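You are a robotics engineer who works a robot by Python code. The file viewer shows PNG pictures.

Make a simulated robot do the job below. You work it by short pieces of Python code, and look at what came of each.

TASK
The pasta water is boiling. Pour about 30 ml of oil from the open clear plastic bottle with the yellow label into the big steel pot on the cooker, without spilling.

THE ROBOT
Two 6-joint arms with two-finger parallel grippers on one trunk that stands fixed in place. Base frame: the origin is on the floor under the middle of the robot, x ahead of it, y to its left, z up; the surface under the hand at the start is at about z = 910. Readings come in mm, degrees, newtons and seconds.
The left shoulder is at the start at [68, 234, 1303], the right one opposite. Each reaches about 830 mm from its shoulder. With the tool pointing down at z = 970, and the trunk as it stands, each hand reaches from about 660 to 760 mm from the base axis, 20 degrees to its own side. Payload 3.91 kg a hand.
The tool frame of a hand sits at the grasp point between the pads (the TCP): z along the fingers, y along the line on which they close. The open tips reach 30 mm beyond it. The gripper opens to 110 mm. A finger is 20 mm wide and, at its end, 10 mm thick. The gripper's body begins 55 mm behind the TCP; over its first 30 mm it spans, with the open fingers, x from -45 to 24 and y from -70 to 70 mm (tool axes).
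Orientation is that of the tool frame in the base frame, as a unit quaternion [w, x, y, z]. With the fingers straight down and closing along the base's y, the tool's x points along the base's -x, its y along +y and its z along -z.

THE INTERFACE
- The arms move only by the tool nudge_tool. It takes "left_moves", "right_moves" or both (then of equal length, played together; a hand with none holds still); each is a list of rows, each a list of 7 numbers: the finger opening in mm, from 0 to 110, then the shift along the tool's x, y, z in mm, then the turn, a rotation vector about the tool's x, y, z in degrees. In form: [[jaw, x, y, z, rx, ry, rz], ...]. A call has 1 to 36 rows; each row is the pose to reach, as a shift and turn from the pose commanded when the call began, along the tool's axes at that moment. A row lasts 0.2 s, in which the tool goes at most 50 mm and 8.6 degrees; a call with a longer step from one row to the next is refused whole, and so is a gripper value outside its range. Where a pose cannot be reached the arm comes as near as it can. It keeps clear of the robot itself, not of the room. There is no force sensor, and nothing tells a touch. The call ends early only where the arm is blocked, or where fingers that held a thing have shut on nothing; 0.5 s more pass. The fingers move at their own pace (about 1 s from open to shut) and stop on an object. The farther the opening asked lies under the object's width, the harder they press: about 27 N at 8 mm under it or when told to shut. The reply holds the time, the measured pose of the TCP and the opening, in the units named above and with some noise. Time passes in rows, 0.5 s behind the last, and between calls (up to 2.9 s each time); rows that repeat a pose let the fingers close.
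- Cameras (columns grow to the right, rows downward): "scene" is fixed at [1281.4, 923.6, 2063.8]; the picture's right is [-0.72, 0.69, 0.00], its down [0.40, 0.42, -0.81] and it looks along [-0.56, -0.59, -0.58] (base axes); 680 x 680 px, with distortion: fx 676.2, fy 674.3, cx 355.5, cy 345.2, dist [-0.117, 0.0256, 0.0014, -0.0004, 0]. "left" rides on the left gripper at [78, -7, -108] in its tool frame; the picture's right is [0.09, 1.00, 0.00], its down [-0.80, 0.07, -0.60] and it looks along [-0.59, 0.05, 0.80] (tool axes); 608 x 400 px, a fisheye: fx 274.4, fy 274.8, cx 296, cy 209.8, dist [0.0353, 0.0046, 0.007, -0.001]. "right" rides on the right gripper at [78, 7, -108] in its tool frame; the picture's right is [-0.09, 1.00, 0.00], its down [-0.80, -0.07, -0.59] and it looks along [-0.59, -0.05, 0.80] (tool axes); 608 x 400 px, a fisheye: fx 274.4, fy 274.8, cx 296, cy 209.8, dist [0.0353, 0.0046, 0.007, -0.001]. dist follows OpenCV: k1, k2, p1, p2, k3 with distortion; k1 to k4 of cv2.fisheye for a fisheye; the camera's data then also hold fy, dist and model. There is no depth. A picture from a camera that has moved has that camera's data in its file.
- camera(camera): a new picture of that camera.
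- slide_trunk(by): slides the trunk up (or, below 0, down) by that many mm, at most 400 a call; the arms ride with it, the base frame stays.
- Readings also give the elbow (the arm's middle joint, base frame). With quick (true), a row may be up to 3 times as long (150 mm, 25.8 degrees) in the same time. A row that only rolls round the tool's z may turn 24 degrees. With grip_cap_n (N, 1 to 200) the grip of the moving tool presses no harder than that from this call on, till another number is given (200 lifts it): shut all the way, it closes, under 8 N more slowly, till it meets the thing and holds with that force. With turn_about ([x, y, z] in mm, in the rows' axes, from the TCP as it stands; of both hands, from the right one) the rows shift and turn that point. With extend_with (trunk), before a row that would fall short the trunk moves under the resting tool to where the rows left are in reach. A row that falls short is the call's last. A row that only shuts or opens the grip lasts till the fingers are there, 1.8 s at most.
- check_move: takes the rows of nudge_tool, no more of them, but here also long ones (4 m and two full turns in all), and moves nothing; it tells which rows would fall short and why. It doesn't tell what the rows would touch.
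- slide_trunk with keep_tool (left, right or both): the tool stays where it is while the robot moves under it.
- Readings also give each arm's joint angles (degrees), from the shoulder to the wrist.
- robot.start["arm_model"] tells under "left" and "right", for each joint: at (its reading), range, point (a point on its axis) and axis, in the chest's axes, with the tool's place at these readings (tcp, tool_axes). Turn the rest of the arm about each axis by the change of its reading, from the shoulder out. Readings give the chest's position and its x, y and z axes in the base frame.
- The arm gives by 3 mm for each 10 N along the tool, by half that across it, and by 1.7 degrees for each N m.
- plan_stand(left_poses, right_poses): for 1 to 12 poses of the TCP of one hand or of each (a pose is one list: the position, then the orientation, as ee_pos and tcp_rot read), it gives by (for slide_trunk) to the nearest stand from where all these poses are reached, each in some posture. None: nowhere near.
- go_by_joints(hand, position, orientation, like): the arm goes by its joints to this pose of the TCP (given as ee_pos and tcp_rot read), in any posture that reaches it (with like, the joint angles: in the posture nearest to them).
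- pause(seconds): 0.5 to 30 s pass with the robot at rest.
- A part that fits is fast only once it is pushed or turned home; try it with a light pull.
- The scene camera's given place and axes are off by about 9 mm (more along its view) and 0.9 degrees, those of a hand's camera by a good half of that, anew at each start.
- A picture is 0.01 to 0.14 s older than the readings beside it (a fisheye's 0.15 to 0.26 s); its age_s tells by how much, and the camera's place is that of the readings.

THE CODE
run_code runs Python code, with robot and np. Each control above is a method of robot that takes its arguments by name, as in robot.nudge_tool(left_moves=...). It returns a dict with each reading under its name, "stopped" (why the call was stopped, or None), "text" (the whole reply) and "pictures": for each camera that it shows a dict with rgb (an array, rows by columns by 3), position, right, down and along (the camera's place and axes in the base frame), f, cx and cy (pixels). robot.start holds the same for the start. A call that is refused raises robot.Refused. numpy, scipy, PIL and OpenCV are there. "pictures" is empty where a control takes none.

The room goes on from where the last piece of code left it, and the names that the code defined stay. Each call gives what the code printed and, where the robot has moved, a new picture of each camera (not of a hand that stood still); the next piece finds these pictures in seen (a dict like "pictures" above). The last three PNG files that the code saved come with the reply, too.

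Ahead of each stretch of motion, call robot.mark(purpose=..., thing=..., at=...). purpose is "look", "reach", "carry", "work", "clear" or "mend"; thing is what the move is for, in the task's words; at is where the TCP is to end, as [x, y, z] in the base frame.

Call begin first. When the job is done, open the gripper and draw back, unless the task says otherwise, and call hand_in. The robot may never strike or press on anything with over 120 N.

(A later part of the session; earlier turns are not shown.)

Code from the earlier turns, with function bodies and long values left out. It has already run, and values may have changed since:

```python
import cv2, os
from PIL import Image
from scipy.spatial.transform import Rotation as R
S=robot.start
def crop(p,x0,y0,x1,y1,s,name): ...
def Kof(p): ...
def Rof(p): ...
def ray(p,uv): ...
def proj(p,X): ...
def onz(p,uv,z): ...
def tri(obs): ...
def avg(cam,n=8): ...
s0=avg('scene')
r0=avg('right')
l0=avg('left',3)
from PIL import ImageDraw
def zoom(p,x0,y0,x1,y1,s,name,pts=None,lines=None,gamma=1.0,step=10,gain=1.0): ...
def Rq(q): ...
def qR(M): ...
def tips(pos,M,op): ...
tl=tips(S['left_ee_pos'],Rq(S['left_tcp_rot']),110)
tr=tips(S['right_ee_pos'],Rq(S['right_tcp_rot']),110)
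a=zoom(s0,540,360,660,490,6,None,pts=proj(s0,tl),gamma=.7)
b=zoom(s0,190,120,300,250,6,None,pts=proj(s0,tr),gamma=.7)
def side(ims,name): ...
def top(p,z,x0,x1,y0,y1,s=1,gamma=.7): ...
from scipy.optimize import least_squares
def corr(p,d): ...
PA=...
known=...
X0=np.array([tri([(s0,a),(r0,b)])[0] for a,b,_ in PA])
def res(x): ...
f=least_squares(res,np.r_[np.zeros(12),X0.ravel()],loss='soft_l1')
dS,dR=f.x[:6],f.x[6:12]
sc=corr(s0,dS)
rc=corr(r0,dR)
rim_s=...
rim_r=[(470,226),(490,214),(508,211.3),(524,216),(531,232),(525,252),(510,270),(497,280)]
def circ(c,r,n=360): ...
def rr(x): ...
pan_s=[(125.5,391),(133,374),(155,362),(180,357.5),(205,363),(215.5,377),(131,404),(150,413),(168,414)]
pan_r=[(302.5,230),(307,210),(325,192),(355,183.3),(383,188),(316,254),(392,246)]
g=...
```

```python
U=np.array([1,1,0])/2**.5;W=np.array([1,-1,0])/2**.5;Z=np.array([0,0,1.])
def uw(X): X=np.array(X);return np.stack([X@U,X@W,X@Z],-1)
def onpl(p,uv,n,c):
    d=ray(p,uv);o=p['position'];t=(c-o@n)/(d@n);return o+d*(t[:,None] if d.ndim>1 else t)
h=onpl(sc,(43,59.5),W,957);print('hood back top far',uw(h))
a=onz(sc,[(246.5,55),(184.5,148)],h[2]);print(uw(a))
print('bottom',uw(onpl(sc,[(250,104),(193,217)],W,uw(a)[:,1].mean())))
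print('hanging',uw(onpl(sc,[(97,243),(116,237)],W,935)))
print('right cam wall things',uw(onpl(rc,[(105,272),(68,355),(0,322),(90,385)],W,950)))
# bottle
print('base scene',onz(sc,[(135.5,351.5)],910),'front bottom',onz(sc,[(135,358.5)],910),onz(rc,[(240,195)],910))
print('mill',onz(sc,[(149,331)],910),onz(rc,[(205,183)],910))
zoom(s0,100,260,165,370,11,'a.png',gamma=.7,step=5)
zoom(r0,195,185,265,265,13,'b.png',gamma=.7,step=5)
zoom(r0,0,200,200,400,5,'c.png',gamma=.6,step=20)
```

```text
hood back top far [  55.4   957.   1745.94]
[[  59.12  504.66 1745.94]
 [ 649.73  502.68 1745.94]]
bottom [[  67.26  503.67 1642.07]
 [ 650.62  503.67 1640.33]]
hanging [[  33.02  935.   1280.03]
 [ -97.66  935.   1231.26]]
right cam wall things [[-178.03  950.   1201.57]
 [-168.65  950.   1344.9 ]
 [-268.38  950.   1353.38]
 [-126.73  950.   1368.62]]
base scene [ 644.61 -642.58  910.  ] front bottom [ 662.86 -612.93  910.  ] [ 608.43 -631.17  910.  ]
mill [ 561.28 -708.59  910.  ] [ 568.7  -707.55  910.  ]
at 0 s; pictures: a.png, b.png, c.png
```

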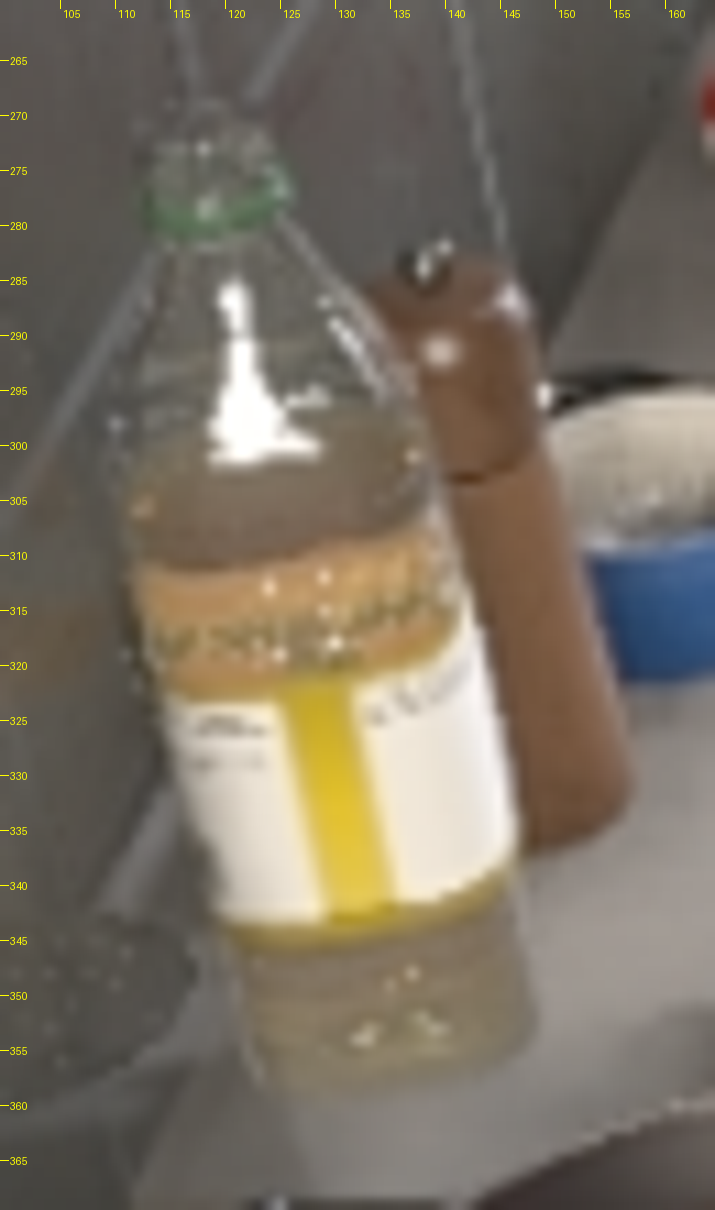

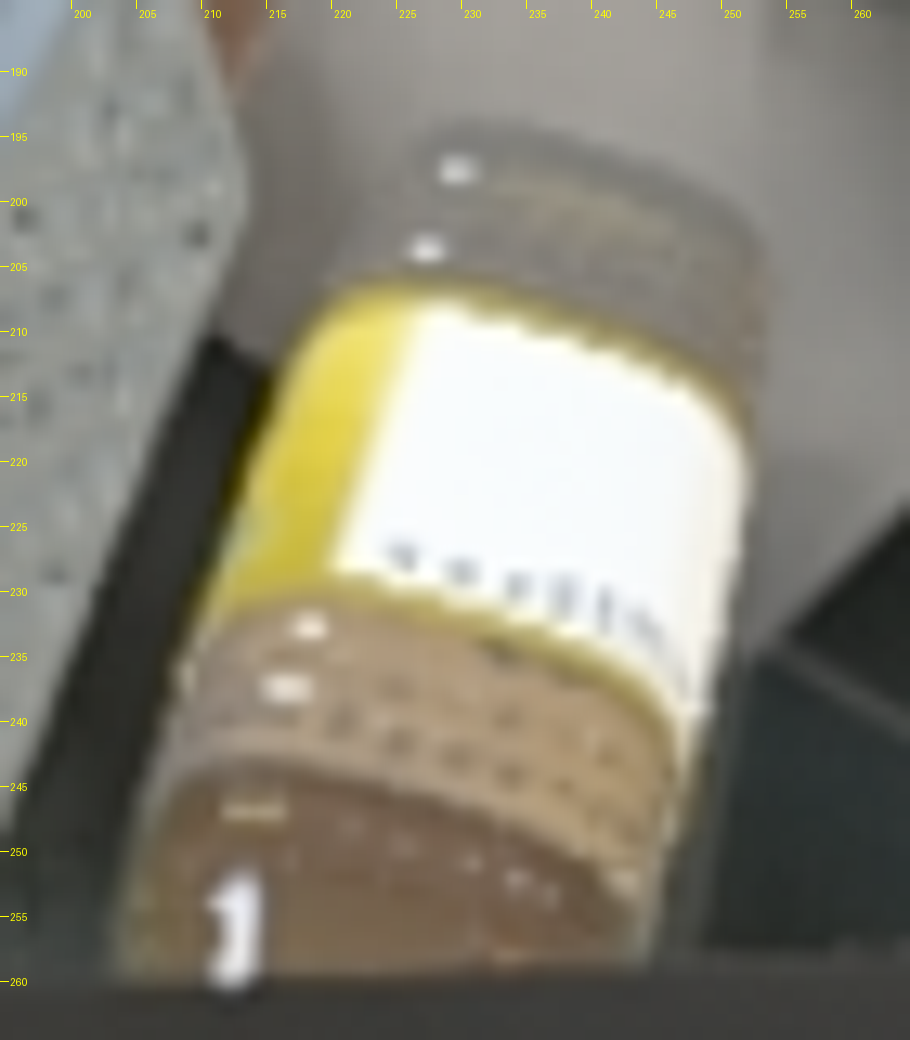

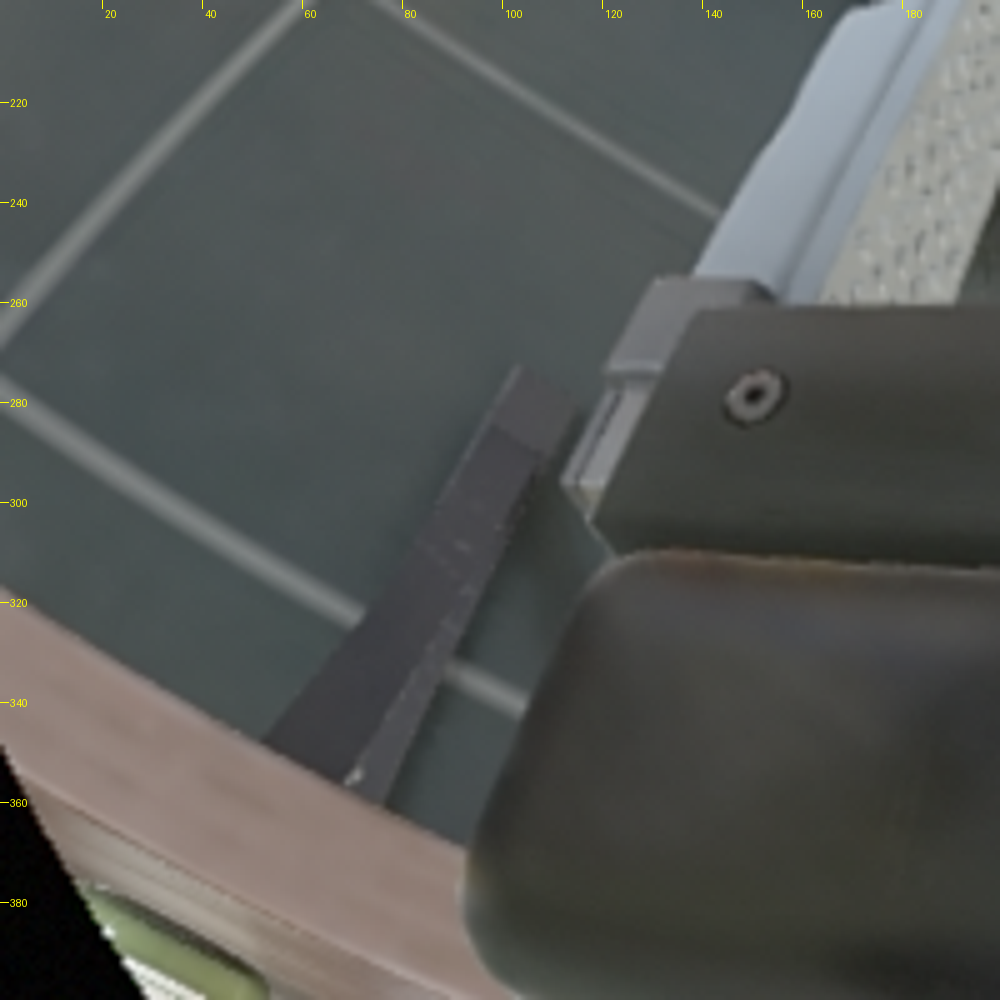

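```python
def sec(c,psi,a,b,n,z,N=240):
    t=np.linspace(0,2*np.pi,N);r=(np.abs(np.cos(t)/a)**n+np.abs(np.sin(t)/b)**n)**(-1/n)
    t=t+np.radians(psi);return np.c_[c[0]+r*np.cos(t),c[1]+r*np.sin(t),np.full(N,z)]
def dpoly(P,L):
    P=np.array(P,float).reshape(-1,2);A=L[:-1];B=L[1:];d=B-A
    t=np.clip(((P[:,None]-A)*d).sum(-1)/np.maximum((d*d).sum(-1),1e-9),0,1)
    return np.linalg.norm(P[:,None]-(A+t[...,None]*d),axis=-1).min(1)
OB=[(sc,0,[(120.5,344.8),(125,345.5),(131,344.5),(137,343.3),(142,341.5),(145.5,339)]),(sc,1,[(114.8,321.5),(118,322.3),(124,322),(133,320.3),(138,319),(141,316.5)]),(sc,2,[(112,310.5),(116,311.5),(122,311),(130,309.5),(136,307.5)]),
(rc,0,[(218,210),(222,206.3),(227,206),(234,207.3),(241,210),(248,213.5),(251.5,218)]),(rc,1,[(210.5,233),(214,231),(220,230.2),(227,231.7),(235,234),(241,236.7),(245,240),(246.3,244)]),(rc,2,[(206.5,248),(210,243.7),(215,243),(222,244.3),(230,246.6),(238,250),(242,254)])]
SIL=[(sc,[(114.3,323),(119,341),(142.7,315),(146.3,335)]),(rc,[(216,215),(210,230),(252,221),(248.5,241)])]
def silres(p,uvs,C):
    o=[]
    for uv in uvs:
        d=ray(p,uv)[:2];d/=np.linalg.norm(d);nn=np.array([-d[1],d[0]]);s=(C[:,:2]-p['position'][:2])@nn
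        o.append(s.min() if s.mean()>0 else s.max())
    return o
def rb(x):
    o=[]
    for p,k,pts in OB:
        sh=1.0 if k==2 else 0
        o+=list(dpoly(pts,proj(p,sec(x[:2],x[2],x[3]-sh,x[4]-sh,x[5],x[6+k]))))
    for p,uvs in SIL:o+=list(np.array(silres(p,uvs,sec(x[:2],x[2],x[3],x[4],x[5],0)))/2)
    return np.array(o)
for ps in(-25,-40):
    g=least_squares(rb,[643,-645,ps,38,38,3.5,960,1040,1075]);print(g.x,g.cost)
B0=g.x
Ls=lambda p:[proj(p,sec(B0[:2],*B0[2:6],z)) for z in [910,*B0[6:9]]]
vd=np.r_[B0[:2]-sc['position'][:2],0];vd/=np.linalg.norm(vd)
for nm,uv in dict(mouth=(118.5,271.5),ring=(119.2,277.5),ringL=(112.7,279),ringR=(125.8,276.5),neckL=(114,281.5),neckR=(125,279.5),sh1=(130.5,287),sh2=(135.5,295),sh3=(139,304),shL=(111,290),shL2=(109.8,299)).items():
    X=onpl(sc,uv,vd,vd[:2]@B0[:2]);print(nm,np.cross(vd,X-np.r_[B0[:2],0])[2].round(1),X[2].round(1))
print('mill top',onpl(sc,(138.5,284),U,uw([565,-708,0])[0]))
side([zoom(s0,100,260,165,370,9,None,gamma=.7,step=5,lines=Ls(sc)),zoom(r0,195,185,265,265,11,None,gamma=.7,step=5,lines=Ls(rc))],'a.png')
```

```text
[ 644.22 -644.71  -26.35   38.9    40.72    2.91  961.97 1040.86 1076.69] 7.082142927592402
[ 644.22 -644.71  -26.35   38.9    40.72    2.91  961.97 1040.86 1076.69] 7.082142927140466
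mouth -2.8 1176.0
ring -1.3 1157.7
ringL 16.3 1156.9
ringR -18.9 1156.9
neckL 14.4 1148.7
neckR -15.1 1148.3
sh1 -25.3 1122.1
sh2 -34.0 1094.3
sh3 -38.3 1063.6
shL 27.1 1124.7
shL2 35.7 1097.7
mill top [ 564.35 -707.35 1077.76]
at 0 s; pictures: a.png
```

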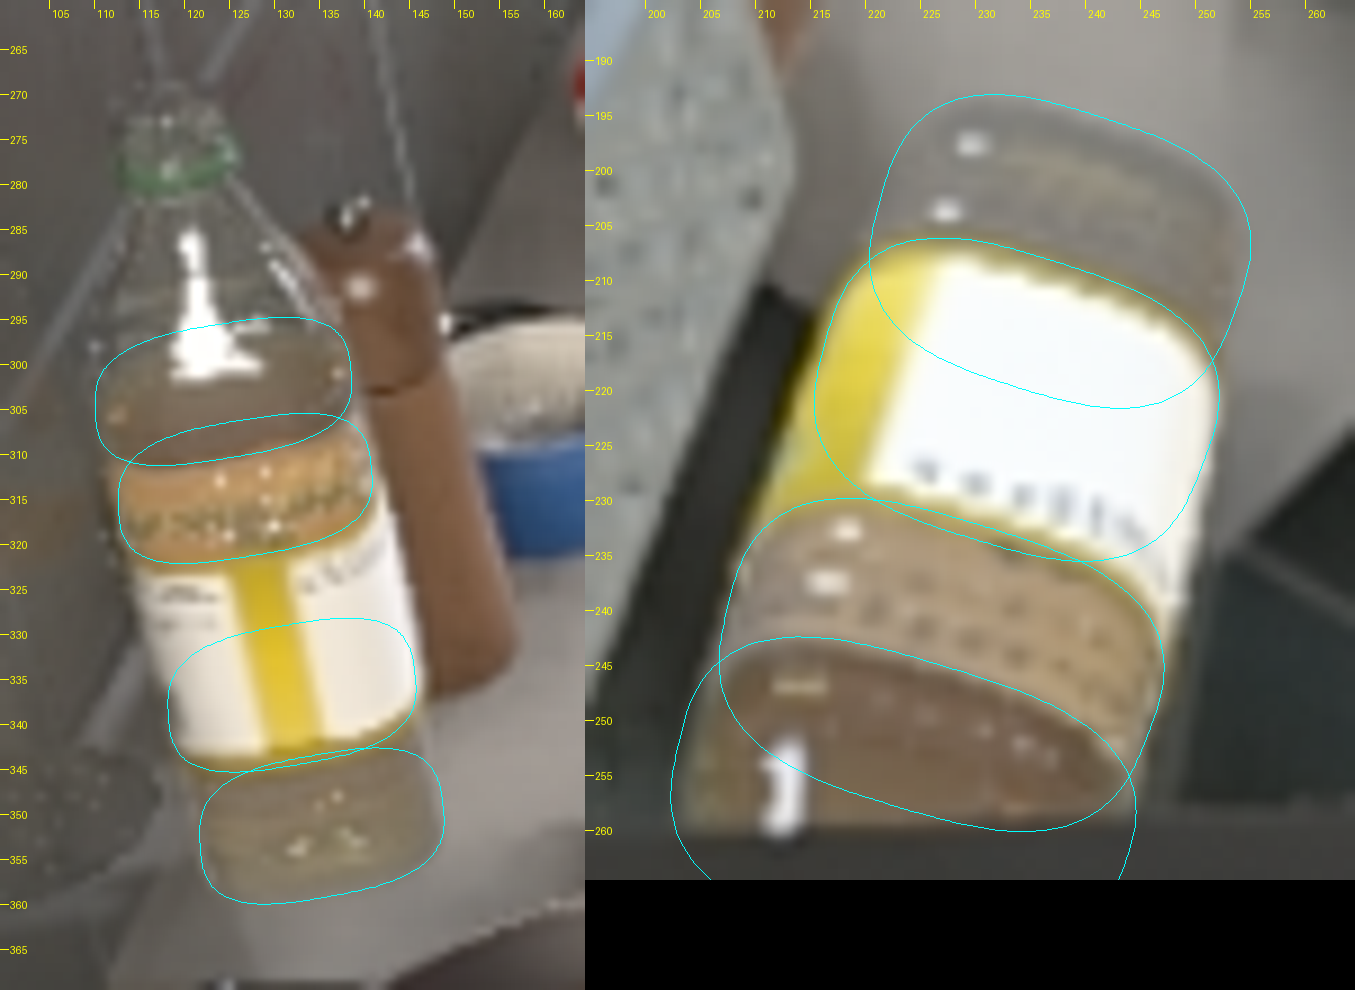

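```python
AM=S['arm_model']
def fk(q,chest,hand='right',full=False):
    m=AM[hand];M=np.eye(3);t=np.zeros(3);pts=[]
    for i in range(7):
        p=np.array(m['point'][i]);ax=np.array(m['axis'][i]);pts.append(M@p+t)
        if np.linalg.norm(ax)<.5:continue
        Ri=R.from_rotvec(ax/np.linalg.norm(ax)*np.radians(q[i]-m['at'][i])).as_matrix()
        t=t+M@(p-Ri@p);M=M@Ri
    C=np.array(S['chest axes']).T
    P=C@(M@np.array(m['tcp'])+t)+chest;T=C@M@np.array(m['tool_axes']).T
    if full:return P,T,np.array(pts)@C.T+chest
    return P,T
ch0=np.array(S['chest position'])
print(fk(AM['right']['at'],ch0,full=True))
IDX=[0,1,3,4,5,6]
def ik(P,T,q0,chest,hand='right'):
    rg=np.array(AM[hand]['range'])[IDX]
    def f(x):
        q=np.zeros(7);q[IDX]=x;p,t=fk(q,chest,hand)
        return np.r_[p-P,200*R.from_matrix(t@T.T).as_rotvec()]
    g=least_squares(f,np.clip(np.array(q0)[IDX],rg[:,0]+.01,rg[:,1]-.01),bounds=(rg[:,0],rg[:,1]),max_nfev=60)
    q=np.zeros(7);q[IDX]=g.x;return q,np.linalg.norm(g.fun)
def ori(head,pitch=0,tilt=0):
    # tool z along heading (pitched down), tool x up; tilt leans tool x to the left
    h=np.radians(head);z=np.array([np.cos(h),np.sin(h),0]);x=Z.copy();y=np.cross(z,x)
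    M=np.stack([x,y,z],1)
    return M@R.from_euler('z',-tilt,degrees=True).as_matrix()@R.from_euler('y',-pitch,degrees=True).as_matrix()
print(ori(0,10,0),ori(0,0,30))
rng=np.random.default_rng(0)
def allik(P,T,chest,n=25,hand='right'):
    out=[];rg=np.array(AM[hand]['range'])
    for i in range(n):
        q,e=ik(np.array(P,float),T,rng.uniform(rg[:,0],rg[:,1]),chest,hand)
        if e<1 and not any(np.abs(q-o).max()<2 for o in out):out.append(q)
    return out
np.set_printoptions(precision=1)
for dz in(0,-80):
  ch=ch0+[0,0,dz]
  for nm,P,T in[('grasp',[644,-645,1025],ori(-28)),('pre',[530,-585,1035],ori(-28)),('over',[740,-230,1150],ori(15)),('pour',[745,-225,1125],ori(15,0,72))]:
    for q in allik(P,T,ch):print(dz,nm,q,'elbow',fk(q,ch,full=True)[2][3])
# gripper body size
Ml=Rq(S['left_tcp_rot']);pl=np.array(S['left_ee_pos'])
print((onpl(sc,[(571,385),(631,419),(567.5,397),(629,431)],np.array([1.,0,0]),pl[0]+24)-pl)@Ml)
```

```text
(array([ 354.48, -478.73, 1322.95]), array([[-1., -0.,  0.],
       [-0.,  1., -0.],
       [-0., -0., -1.]]), array([[  79.53, -164.38, 1296.97],
       [  87.25, -233.98, 1298.75],
       [  85.26, -334.58, 1328.65],
       [  98.45, -567.18, 1407.02],
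       [ 183.36, -550.96, 1446.26],
       [ 354.15, -478.43, 1512.95],
       [ 354.28, -478.53, 1457.95]]))
[[ 0.17  0.    0.98]
 [ 0.   -1.    0.  ]
 [ 0.98  0.   -0.17]] [[ 0.    0.    1.  ]
 [ 0.5  -0.87  0.  ]
 [ 0.87  0.5   0.  ]]
0 grasp [ 18.6  42.8   0.   59.9 111.6  13.3 110. ] elbow [ 202.3 -466.2 1062.8]
0 grasp [ 18.6  42.8   0.   59.9 -68.4 -13.3 -70.1] elbow [ 202.3 -466.2 1062.7]
0 pre [ -5.   47.1   0.   94.3 133.7  30.   93.8] elbow [  72.5 -490.9 1058.2]
0 pre [ -5.   47.1   0.   94.3 -46.3 -30.  -86.2] elbow [  72.5 -490.9 1058.2]
0 over [ 32.8  15.4   0.   87.1  31.6 -29.6 167.6] elbow [ 295.1 -310.1 1026.6]
0 over [  32.8   15.4    0.    87.1 -148.4   29.6  -12.4] elbow [ 295.1 -310.1 1026.7]
0 pour [  32.    13.8    0.    83.5 -145.7   25.9  -89.2] elbow [ 291.2 -301.2 1021.5]
0 pour [ 32.   13.8   0.   83.5  34.3 -25.9  90.8] elbow [ 291.2 -301.3 1021.5]
-80 grasp [ 18.   49.5   0.   72.1 153.3  19.7  73.2] elbow [ 192.3 -495.4 1010.2]
-80 grasp [  18.    49.5    0.    72.1  -26.6  -19.7 -106.9] elbow [ 192.3 -495.4 1010.1]
-80 pre [ -5.5  58.7   0.  104.3 151.1  38.9  86.5] elbow [  74.  -533.6 1034.4]
-80 pre [ -5.5  58.7   0.  104.3 -28.9 -38.9 -93.5] elbow [  74.  -533.6 1034.4]
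-80 over [  39.2   18.6    0.    92.5 -153.    40.1   -2.8] elbow [ 326.6 -322.7  977.5]
-80 pour [  37.7   16.8    0.    90.  -152.7   36.6  -77.6] elbow [ 319.9 -313.4  968.2]
-80 pour [ 37.7  16.8   0.   90.   27.3 -36.6 102.4] elbow [ 319.9 -313.5  968.2]
[[ -24.   -51.  -102.9]
 [ -24.    51.3  -98.8]
 [ -24.   -51.8  -78.5]
 [ -24.    54.   -76.9]]
at 0 s; pictures: none, as the robot has not moved
```

```python
BC=np.array([644.2,-644.7,0]);hd=-30
av=lambda h:np.array([np.cos(np.radians(h)),np.sin(np.radians(h)),0])
Ppre=BC-165*av(hd)+[0,0,1085];Tpre=ori(hd)
qpre,e=ik(Ppre,Tpre,[-5,47,0,94,134,30,94],ch0);print(Ppre,qpre,e)
q0=np.array(S['right_joint angles'])
for s in np.linspace(0,1,11):
    P,T,pts=fk(q0+(qpre-q0)*s,ch0,full=True);print(round(s,1),'tcp',P,'uw',uw(P)[:2],'z',T[:,2],'x',T[:,0],'wrist',uw(pts[5]),'elbow',pts[3])
q=qpre
for nm,P,T in[('grasp',BC+[0,0,1022],ori(hd)),('lift',BC+[-5,8,1070],ori(hd)),('c1',[620,-560,1120],ori(-30)),('c2',[630,-450,1140],ori(-25)),('c3',[660,-330,1140],ori(-15,0,20)),('c4',[685,-220,1130],ori(-8,0,50)),('pour',[682,-235,1120],ori(-8,0,72)),('pour',[706,-235,1120],ori(0,0,72))]:
    q,e=ik(np.array(P,float),T,q,ch0);print(nm,q,round(e,1),fk(q,ch0,full=True)[2][3])
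```

```text
[ 501.3 -562.2 1085. ] [ -9.8  53.1   0.  108.6 144.3  42.5  87.3] 3.233818100955575e-11
0.0 tcp [ 354.5 -478.7 1323. ] uw [-87.8 589.2] z [ 0. -0. -1.] x [-1. -0. -0.] wrist [ -87.9  588.8 1513. ] elbow [  98.4 -567.2 1407. ]
0.1 tcp [ 400.4 -443.2 1288.6] uw [-30.2 596.5] z [ 0.1  0.2 -1. ] x [-1.   0.1 -0.1] wrist [ -81.6  608.  1471.2] elbow [ 111.6 -574.8 1376.6]
0.2 tcp [ 440.3 -408.8 1267.1] uw [ 22.3 600.4] z [ 0.3  0.5 -0.8] x [-0.9  0.3 -0.2] wrist [ -77.   622.5 1427.6] elbow [ 120.7 -579.9 1344. ]
0.3 tcp [ 475.4 -382.6 1256.4] uw [ 65.7 606.7] z [ 0.4  0.6 -0.7] x [-0.9  0.5 -0.1] wrist [ -74.   632.2 1382.7] elbow [ 125.7 -582.1 1310.1]
0.4 tcp [ 506.4 -369.9 1252.6] uw [ 96.5 619.7] z [ 0.6  0.7 -0.4] x [-0.8  0.6 -0. ] wrist [ -72.7  637.  1337.2] elbow [ 126.4 -581.5 1275.4]
0.5 tcp [ 532.8 -374.1 1249.7] uw [112.2 641.2] z [ 0.7  0.7 -0.2] x [-0.6  0.7  0.2] wrist [ -73.   636.9 1291.7] elbow [ 122.8 -577.9 1240.5]
0.6 tcp [ 552.6 -395.2 1241.5] uw [111.3 670.2] z [ 0.8  0.6 -0. ] x [-0.5  0.8  0.4] wrist [ -74.8  632.  1246.8] elbow [ 115.2 -571.3 1206.3]
0.7 tcp [ 562.8 -430.7 1222.7] uw [ 93.4 702.5] z [0.9 0.3 0.1] x [-0.3  0.7  0.7] wrist [ -77.8  622.4 1203.2] elbow [ 103.7 -561.6 1173.4]
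0.8 tcp [ 559.7 -475.2 1190. ] uw [ 59.8 731.8] z [1.  0.1 0.2] x [-0.2  0.5  0.9] wrist [ -81.8  608.4 1161.4] elbow [  88.7 -548.8 1142.3]
0.9 tcp [ 540.  -521.6 1143.2] uw [ 13.  750.6] z [ 1.  -0.2  0.1] x [-0.1  0.3  1. ] wrist [ -86.8  590.3 1121.8] elbow [  70.6 -533.  1113.6]
1.0 tcp [ 501.3 -562.2 1085. ] uw [-43.1 752. ] z [ 0.9 -0.5  0. ] x [-0. -0.  1.] wrist [ -92.2  568.5 1085. ] elbow [  49.9 -514.3 1087.9]
grasp [ 19.   41.9   0.   59.8 113.6  15.5 107.2] 0.0 [ 205.2 -462.1 1060.1]
lift [ 16.9  45.6   0.   70.6 140.9  20.6  82.6] 0.0 [ 190.7 -479.8 1071.2]
c1 [ 13.1  44.7   0.   92.8 155.1  37.9  65.7] 0.0 [ 171.2 -477.2 1060.4]
c2 [ 16.3  32.3   0.  104.2 156.9  45.5  49.7] 0.0 [ 197.1 -416.8 1020.4]
c3 [ 21.1  15.5   0.  105.  158.8  42.1  12. ] 0.0 [ 230.3 -320.3  990.6]
c4 [ 24.6  -0.3   0.   99.8 155.8  36.3 -29.1] 0.0 [ 245.8 -222.7  986.4]
pour [ 23.2   2.    0.   99.7 157.2  35.  -50. ] 0.0 [ 239.2 -237.3  982.9]
pour [ 25.8   4.8   0.   93.8 164.   29.2 -52.3] 13.4 [ 255.5 -252.5  991.8]
at 0 s; pictures: none, as the robot has not moved
```

```python
a=uw(onpl(rc,[(98.3,284.3),(108.7,290.5)],W,952));print(a)
print(uw(onpl(rc,(52,347),U,a[0,0])),uw(onpl(rc,(69.5,356.5),U,a[1,0])),uw(rc['position']))
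for w in(700,740,780,820):
    b=uw(onpl(rc,[(52,347),(69.5,356.5),(20,329),(45,378),(30,384)],W,w));print(w,b.ravel())
L=[proj(sc,[U*u+W*w+Z*1400 for u in np.linspace(-80,-1000,10)]) for w in (700,740,780)]
zoom(s0,0,0,340,340,3,'a.png',lines=L,gamma=.7,step=20)
for dist,z in[(165,1085),(200,1090),(230,1100)]:
    Pp=BC-dist*av(hd)+[0,0,z];qp,e=ik(Pp,Tpre,qpre,ch0)
    o=[uw(fk(q0+(qp-q0)*s,ch0,full=True)[2][5]) for s in np.linspace(0,1,11)];print(dist,qp,[tuple(np.round(x[1:])) for x in o[1:6]])
```

```text
[[-177.5  952.  1225.7]
 [-158.5  952.  1226.1]]
[-177.5  834.8 1370.3] [-158.5  836.  1370.1] [-138.4  529.2 1435.5]
700 [-160.2  700.  1399.1 -149.6  700.  1399.1 -180.   700.  1399.5 -156.4  700.  1415.6 -161.9  700.  1421.9]
740 [-165.4  740.  1390.5 -152.2  740.  1390.6 -189.7  740.  1391.1 -160.6  740.  1410.9 -167.4  740.  1418.7]
780 [-170.5  780.  1382.  -154.8  780.  1382.  -199.4  780.  1382.6 -164.8  780.  1406.2 -172.9  780.  1415.5]
820 [-175.6  820.  1373.4 -157.5  820.  1373.5 -209.2  820.  1374.2 -169.   820.  1401.5 -178.4  820.  1412.3]
165 [ -9.8  53.1   0.  108.6 144.3  42.5  87.3] [(np.float64(608.0), np.float64(1471.0)), (np.float64(623.0), np.float64(1428.0)), (np.float64(632.0), np.float64(1383.0)), (np.float64(637.0), np.float64(1337.0)), (np.float64(637.0), np.float64(1292.0))]
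200 [-15.2  54.8   0.  115.6 143.1  47.   89.3] [(np.float64(606.0), np.float64(1468.0)), (np.float64(618.0), np.float64(1422.0)), (np.float64(624.0), np.float64(1375.0)), (np.float64(625.0), np.float64(1329.0)), (np.float64(621.0), np.float64(1283.0))]
230 [-19.9  57.2   0.  121.9 142.5  51.5  91.2] [(np.float64(604.0), np.float64(1466.0)), (np.float64(613.0), np.float64(1418.0)), (np.float64(616.0), np.float64(1371.0)), (np.float64(614.0), np.float64(1324.0)), (np.float64(606.0), np.float64(1279.0))]
at 0 s; pictures: a.png
```

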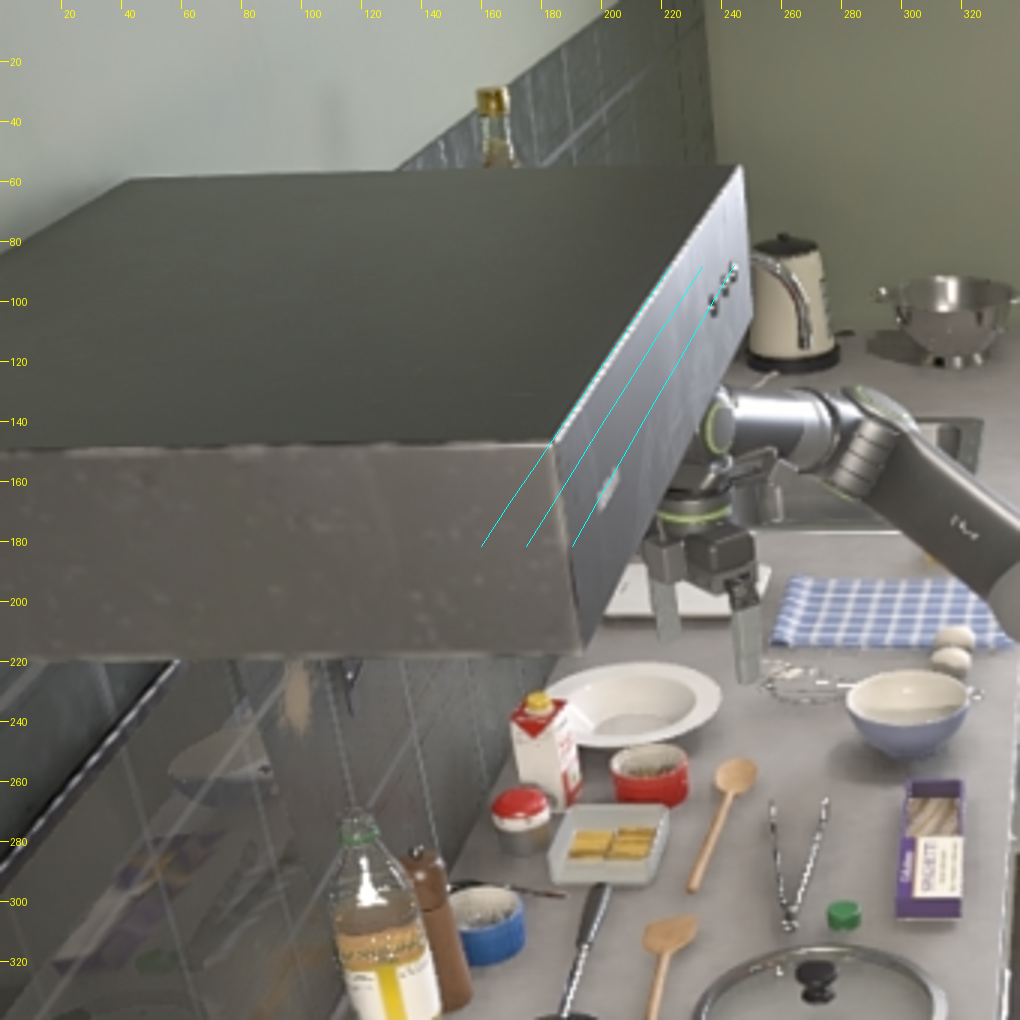

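```python
Ppre=BC-185*av(hd)+[0,0,1085];qpre,e=ik(Ppre,Tpre,qpre,ch0)
robot.mark(purpose='reach',thing='open clear plastic oil bottle with the yellow label',at=[640,-642,1022])
st=robot.go_by_joints(hand='right',position=[float(v) for v in Ppre],orientation=qR(Tpre),like=[float(v) for v in qpre])
print(Ppre,qpre);print(st['text'])
```

```text
[ 484.  -552.2 1085. ] [-12.9  53.6   0.  112.3 143.2  44.7  88.5]
time: 4.8
left_ee_pos: [470.8, 640.6, 1319.7]
left_tcp_rot: [0.0, 0.0, 1.0, 0.0]
left_opening: 109.7
left_joint angles: [-44.8, 142.7, 0.0, 45.2, -22.7, 87.3, 144.3]
left_elbow: [233.3, 463.5, 1503.9]
right_ee_pos: [483.7, -552.9, 1084.9]
right_tcp_rot: [0.186, 0.684, -0.181, 0.682]
right_opening: 109.9
right_joint angles: [-13.6, 54.0, 0.0, 113.0, 142.9, 45.3, 88.9]
right_elbow: [34.3, -516.1, 1092.0]
trunk travel left (down, up): [-793.0, 147.0]
chest position: [3.1, 0.9, 1296.9]
chest axes: [[1.0, 0.0, -0.0028], [0.0, 1.0, -0.0002], [0.0028, 0.0002, 1.0]]
at 5 s; pictures: scene, right
```

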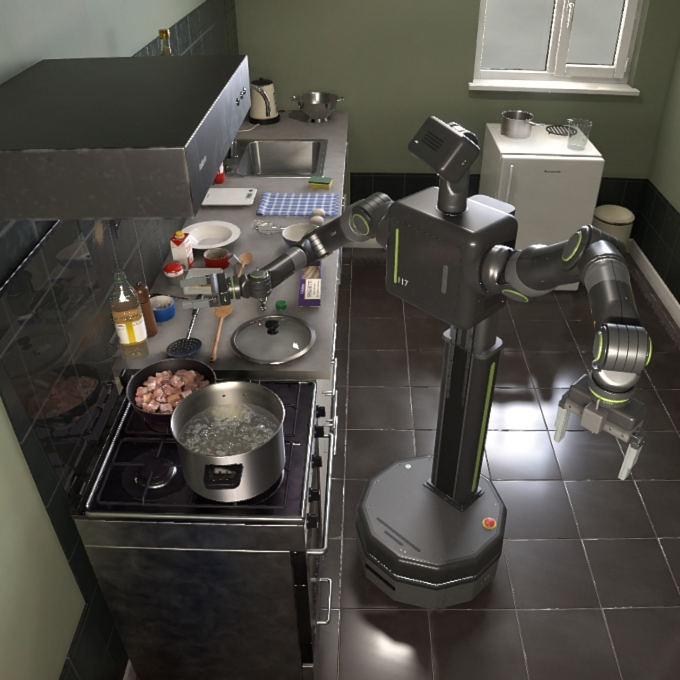

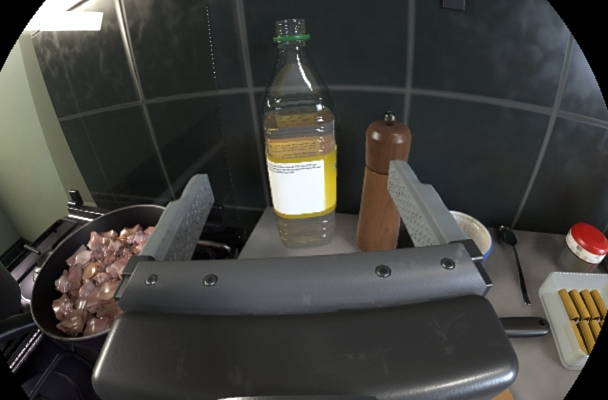

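```python
r1=avg('right');s1=avg('scene')
r1c=corr(r1,dR);s1c=corr(s1,dS)
zoom(r1,240,10,430,260,5,'a.png',gamma=.7,step=10)
zoom(r1,240,10,430,260,5,'b.png',gamma=.7,step=10,lines=Ls(r1c)+[proj(r1c,circ([564.4,-707.4,z],r)) for z,r in[(910,25),(1040,22),(1077,5)]])
tr1=tips(st['right_ee_pos'],Rq(st['right_tcp_rot']),110)
zoom(s1,150,240,290,340,8,'c.png',gamma=.7,pts=proj(s1c,np.vstack([tr1,r1c['position']])))
```

```text
at 5 s; pictures: a.png, b.png, c.png
```

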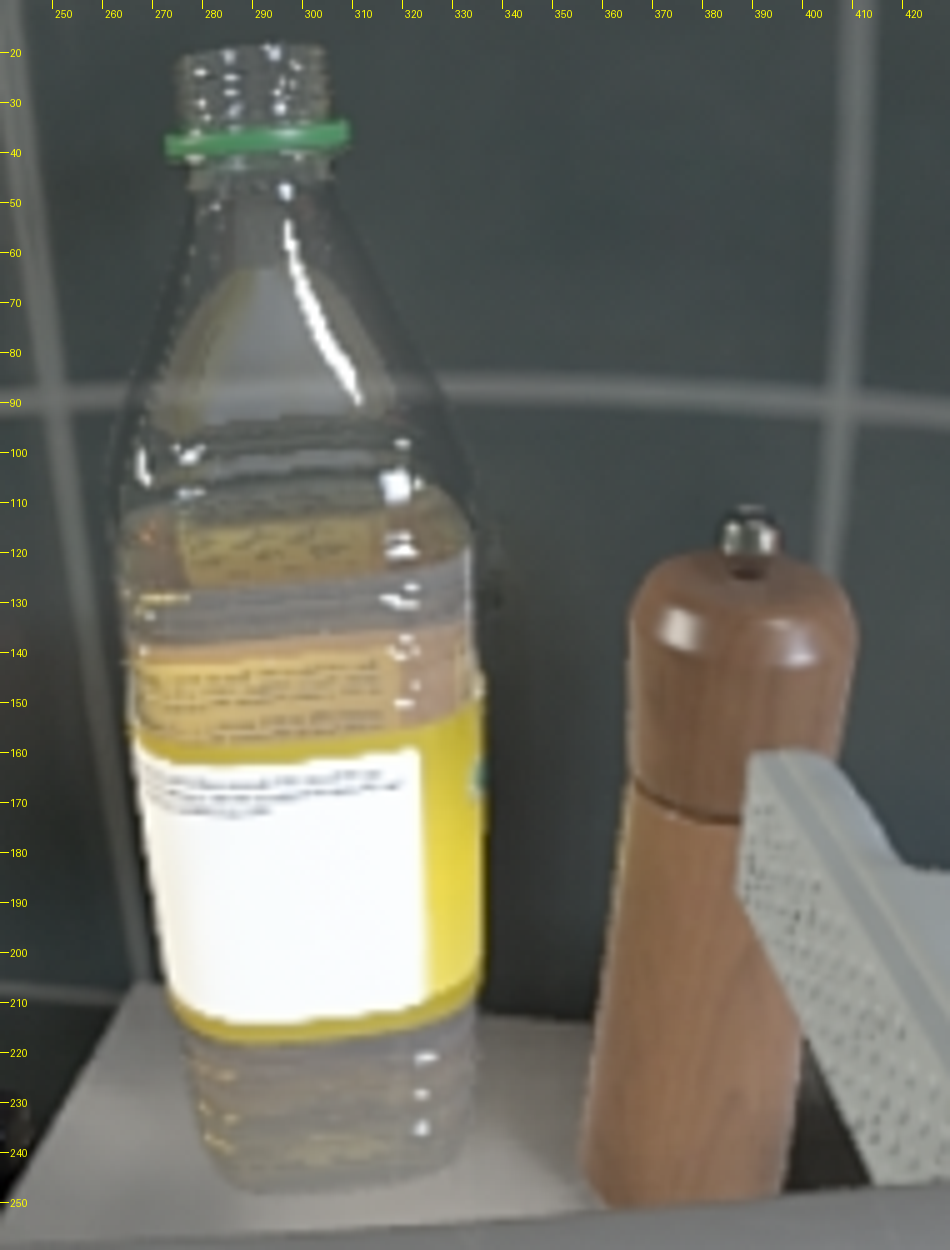

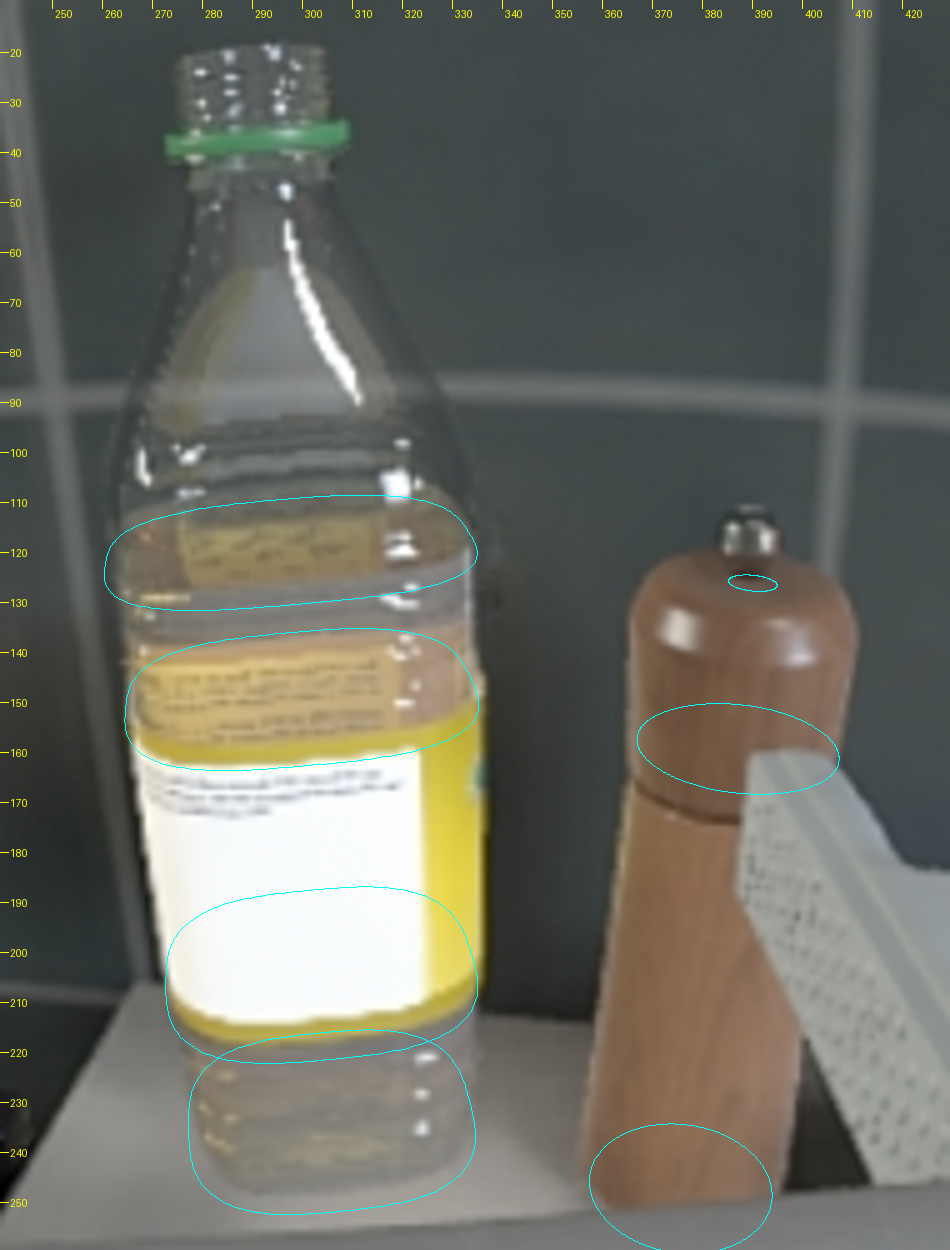

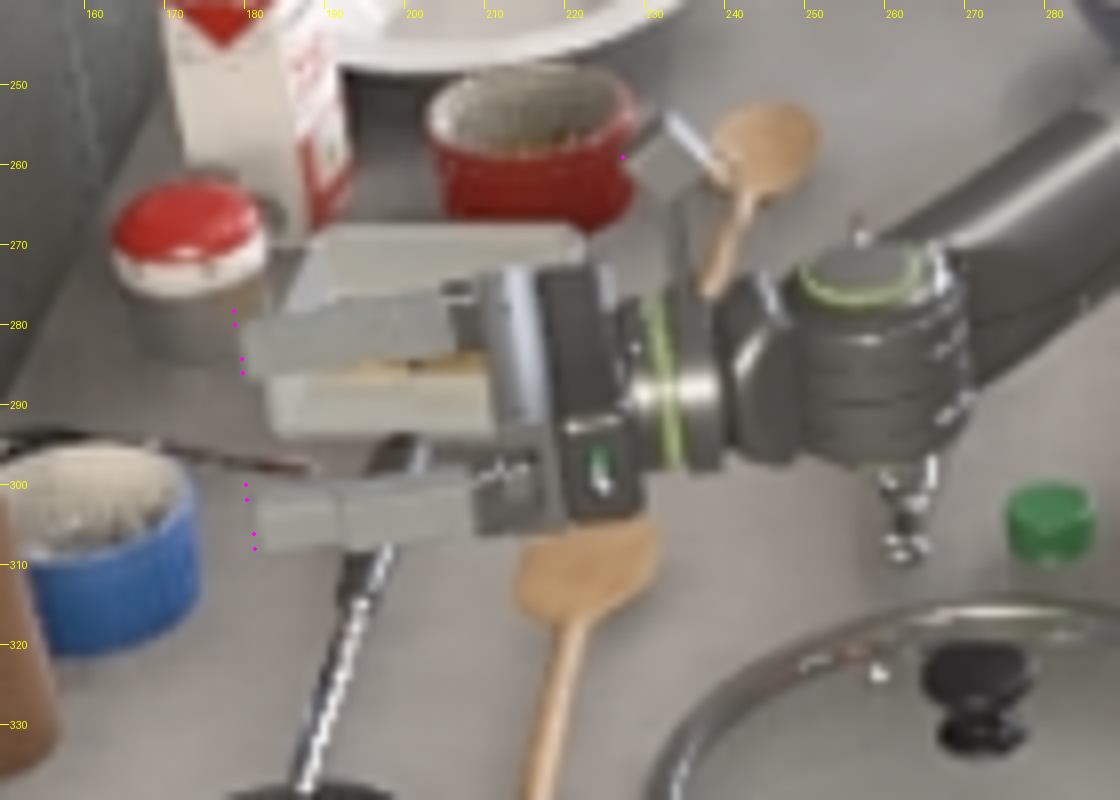

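```python
OB2=[(0,k,p) for c,k,p in OB[:3]]+[(1,k,p) for c,k,p in OB[3:]]+[(2,0,[(274,211),(278,216),(286,217.9),(296,218),(308,216.8),(320,215),(329,212.5),(335,208)]),(2,1,[(267,155),(272,158.2),(283,158.7),(298,157.3),(312,156),(324,154.5),(332,152.5)]),(2,2,[(264,123),(272,127),(285,127),(300,125.7),(314,124),(326,122),(332,119),(266,113)])]
SIL2=[(0,SIL[0][1]),(1,SIL[1][1]),(2,[(266.3,157),(273,205),(336.6,153),(336.6,200)])]
PB=[({0:a,1:b},z) for a,b,z in PA]
PB[-1][0][2]=(266.5,206);PB[6][0][2]=(590,238);PB[9][0][2]=(529,304)
PB.append(({0:(138.3,283.7),2:(389.4,117)},None))
known2=known+[(tr1[:4].mean(0),(181.5,304.7)),(tr1[4:].mean(0),(179.8,282.8))]
print(proj(s1c,[k[0] for k in known2[-2:]]))
def res2(x):
    C=[corr(s0,x[:6]),corr(r0,x[6:12]),corr(r1,x[6:12])];b=x[12:23];X=x[23:].reshape(-1,3);o=[]
    o+=list(x[:3]/[5,5,8])+list(x[3:6]/.55)+list(x[6:9]/[3,3,4.5])+list(x[9:12]/.33)
    for Xi,(ob,z) in zip(X,PB):
        for c,uv in ob.items():o+=list((proj(C[c],Xi)-uv)/(.7 if c<2 else 1.2))
        if z:o.append((Xi[2]-z)/4)
    for Xi,a in known2:o+=list((proj(C[0],Xi)-a)/1.0)
    o+=list((proj(C[1],tr[2])-(206,174))/2.5)+list((proj(C[1],tr[6])-(389.5,160))/2.5)+list((proj(C[1],tr[0])-(213.5,201))/2.5)+list((proj(C[1],tr[4])-(386.7,187.5))/2.5)
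    for c,k,pts in OB2:
        sh=b[10] if k==2 else 0
        o+=list(dpoly(pts,proj(C[c],sec(b[:2],b[2],b[3]-sh,b[4]-sh,b[5],b[6+k])))/.6)
    for c,uvs in SIL2:o+=list(np.array(silres(C[c],uvs,sec(b[:2],*b[2:6],0)))/[1.5,1.2,.6][c])
    o+=list((proj(C[0],[b[0],b[1],b[9]])-(119.2,277.7))/.6)+list((proj(C[2],[b[0],b[1],b[9]])-(291,37.2))/.6)
    o.append((b[3]-b[4])/1.0)
    return np.array(o)
f2=least_squares(res2,np.r_[f.x[:12],B0,1157,1,f.x[12:],564,-707,1080],loss='soft_l1')
np.set_printoptions(precision=2)
print(f2.x[:12],f2.cost);B1=f2.x[12:23];print(B1);print(f2.x[23:].reshape(-1,3))
dS,dR=f2.x[:6],f2.x[6:12];sc=corr(s0,dS);rc=corr(r0,dR);r1c=corr(r1,dR)
MILL=f2.x[-3:]
def axd(p,uv,c):
    d=ray(p,uv);o=p['position'];h=d[:2]/np.linalg.norm(d[:2]);v=c[:2]-o[:2];t=v@h/np.linalg.norm(d[:2])
    return round(float(h[0]*v[1]-h[1]*v[0]),1),round(float(o[2]+t*d[2]),1)
print('mill',[axd(r1c,uv,MILL) for uv in[(365.5,135),(365,165),(360.5,205),(356,240),(411,137),(407.5,157),(398,228)]])
print('bottle L',[axd(r1c,uv,B1) for uv in[(275,21),(275.5,32),(272.6,38.7),(277,45),(277.5,53),(273.5,66),(267,80),(262.5,93),(261,105),(262.5,122),(265,145),(278,228),(282,242)]])
print('bottle R',[axd(r1c,uv,B1) for uv in[(304.5,18.7),(305.3,30),(309.4,35.7),(306,44),(308.5,51),(316,64),(324,78),(330,91),(334,104),(335.5,118),(335,140),(335,222),(333,237)]])
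```

```text
[[180.8 304.1]
 [179.3 282.2]]
[ 1.41 -4.63 -3.92 -0.38  0.42  0.36 -0.68 -1.28 -5.81  0.06  0.13 -0.37] 349.61833959198646
[ 644.59 -645.04  -24.8    39.9    40.36    3.42  966.95 1045.15 1078.6  1163.33    3.13]
[[ 298.8  -189.18  909.1 ]
 [ 509.27 -452.52  919.77]
 [ 319.8  -411.56  970.61]
 [ 271.58 -695.5   916.42]
 [ 263.87 -979.7  1045.89]
 [ 339.37 -912.04  969.97]
 [ 222.2  -670.42  864.93]
 [ 481.52 -766.05  959.83]
 [ 170.59 -911.96  955.52]
 [ 368.32 -790.13  912.14]
 [ 300.43 -644.54  919.08]
 [ 339.84 -681.89  906.4 ]
 [ 735.22 -623.48  909.84]
 [ 566.17 -706.41 1084.16]]
mill [(-23.4, 1063.2), (-22.3, 1027.9), (-24.3, 973.7), (-26.4, 916.1), (23.8, 1066.0), (22.9, 1043.1), (25.7, 946.6)]
bottle L [(-14.6, 1181.6), (-15.1, 1170.3), (-18.7, 1163.7), (-14.9, 1156.7), (-15.2, 1148.4), (-20.6, 1135.2), (-28.9, 1121.3), (-35.2, 1108.0), (-38.4, 1095.1), (-39.2, 1075.7), (-39.9, 1048.0), (-38.9, 923.8), (-36.2, 896.2)]
bottle R [(14.6, 1181.5), (14.6, 1169.9), (18.3, 1163.8), (14.3, 1155.4), (16.4, 1148.0), (23.2, 1134.0), (30.8, 1118.8), (36.6, 1104.6), (40.5, 1090.2), (41.9, 1074.3), (41.0, 1047.9), (41.2, 927.9), (38.7, 899.6)]
at 5 s; pictures: none, as the robot has not moved
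```

```python
del PB[6][0][2];PB[5][0][2]=(590,238)
f2=least_squares(res2,np.r_[f.x[:12],B0,1157,1,f.x[12:],564,-707,1080],loss='soft_l1')
print(f2.x[:12],f2.cost);B1=f2.x[12:23];print(B1);print(f2.x[23:].reshape(-1,3)[[0,3,9,12,13]])
dS,dR=f2.x[:6],f2.x[6:12];sc=corr(s0,dS);rc=corr(r0,dR);r1c=corr(r1,dR);MILL=f2.x[-3:]
g=least_squares(rr,[700,-80,1080,125]);print('pot',g.x);POT=g.x
BC=np.r_[B1[:2],0]
for h in(-25,-27,-30,-33):
    T=ori(h);C=sec(B1[:2],*B1[2:6],0);print(h,'mill in tool',((MILL-BC)@T)[1:],'half width',((C-BC)@T)[:,1].max())
T1=Rq(st['right_tcp_rot']);P1=np.array(st['right_ee_pos'])
# finger outline (top face) in tool axes
for xx,uvs in[(10,[(389.5,160),(404,160.5),(412,170),(419,182),(431,184),(465,238)]),(13,[(431,184),(465,238),(472,240),(483,260)])]:
    print((onpl(r1c,uvs,T1[:,0],T1[:,0]@P1+xx)-P1)@T1)
```

```text
[ 1.83 -7.08 -4.45 -0.48  0.39  0.42 -0.4  -2.31 -5.68 -0.08  0.1  -0.41] 24.01814452249245
[ 644.95 -645.27  -24.72   39.93   40.34    3.44  966.95 1045.26 1078.68 1163.36    3.17]
[[ 299.29 -189.45  908.41]
 [ 272.16 -695.64  915.88]
 [ 368.84 -790.62  911.9 ]
 [ 735.73 -623.72  909.69]
 [ 566.49 -706.58 1084.29]]
pot [ 706.96  -71.45 1070.05  125.21]
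-25 mill in tool [ 88.72 -45.19] half width 40.353272022393284
-27 mill in tool [ 90.25 -42.07] half width 40.60317542328164
-30 mill in tool [ 92.32 -37.29] half width 41.138114429582934
-33 mill in tool [ 94.15 -32.41] half width 41.741248227320696
[[ 10.    55.42  32.41]
 [ 10.    64.26  31.05]
 [ 10.    65.03  19.08]
 [ 10.    64.26   6.01]
 [ 10.    70.27   3.49]
 [ 10.    68.96 -38.38]]
[[ 13.    67.66  -1.18]
 [ 13.    66.4  -41.35]
 [ 13.    68.96 -42.88]
 [ 13.    68.29 -53.7 ]]
at 5 s; pictures: none, as the robot has not moved
```

```python
from scipy.spatial.transform import Slerp
cmd=[Ppre.copy(),Tpre.copy()]
def rows_of(poses):
    P0_,T0_=cmd
    return [[float(j),*map(float,T0_.T@(np.array(P)-P0_)),*map(float,R.from_matrix(T0_.T@T).as_rotvec(degrees=True))] for j,P,T in poses]
def go(poses,show=True,**kw):
    global st
    st=robot.nudge_tool(right_moves=rows_of(poses),**kw)
    cmd[0],cmd[1]=np.array(poses[-1][1],float),poses[-1][2]
    if show or st['stopped']:
        Tm=Rq(st['right_tcp_rot'])
        print('t',st['time'],'stopped',st['stopped'],'pos',st['right_ee_pos'],'err',np.array(st['right_ee_pos'])-cmd[0],R.from_matrix(cmd[1].T@Tm).as_rotvec(degrees=True),'open',st['right_opening'],'q',st['right_joint angles'],'elbow',st['right_elbow'],'chest',st['chest position'][2])
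    if st['stopped']:print(st['text'])
    return st
sm=lambda s:s*s*(3-2*s)
HG=-28;ZG=1021
Pg=BC-3*av(HG)+[0,0,ZG];Pm=BC-98*av(HG)+[0,0,ZG+8]
poses=[]
for i in range(1,8):
    s=sm(i/7);P=Ppre+(Pm-Ppre)*s;P[2]=Ppre[2]+(Pm[2]-Ppre[2])*(1-(1-s)**1.5)
    poses.append((94,P,ori(-30+2*s)))
print(robot.check_move(right_moves=rows_of(poses+[(94,Pg,ori(HG))]))['text'])
go(poses);print(st['pictures'].keys())
r2=avg('right',4);r2c=corr(r2,dR)
Ls=lambda p:[proj(p,sec(B1[:2],*B1[2:6],z)) for z in [*B1[6:9]]]
t2=tips(st['right_ee_pos'],Rq(st['right_tcp_rot']),st['right_opening'])
zoom(r2,160,0,500,270,4,'a.png',gamma=.7,step=20,lines=Ls(r2c)+[proj(r2c,circ([*MILL[:2],z],r)) for z,r in[(975,24.3),(1040,22.6),(1084,5)]],pts=proj(r2c,t2))
```

```text
every row is in reach
t 6.5 stopped None pos [557.4, -598.1, 1027.8] err [-1.02  1.16 -1.2 ] [ 0.18  0.12 -0.14] open 93.8 q [-0.5, 45.8, 0.0, 87.6, 130.9, 26.1, 95.4] elbow [96.7, -489.3, 1053.0] chest 1296.9
dict_keys([])
at 7 s; pictures: scene, right, a.png
```

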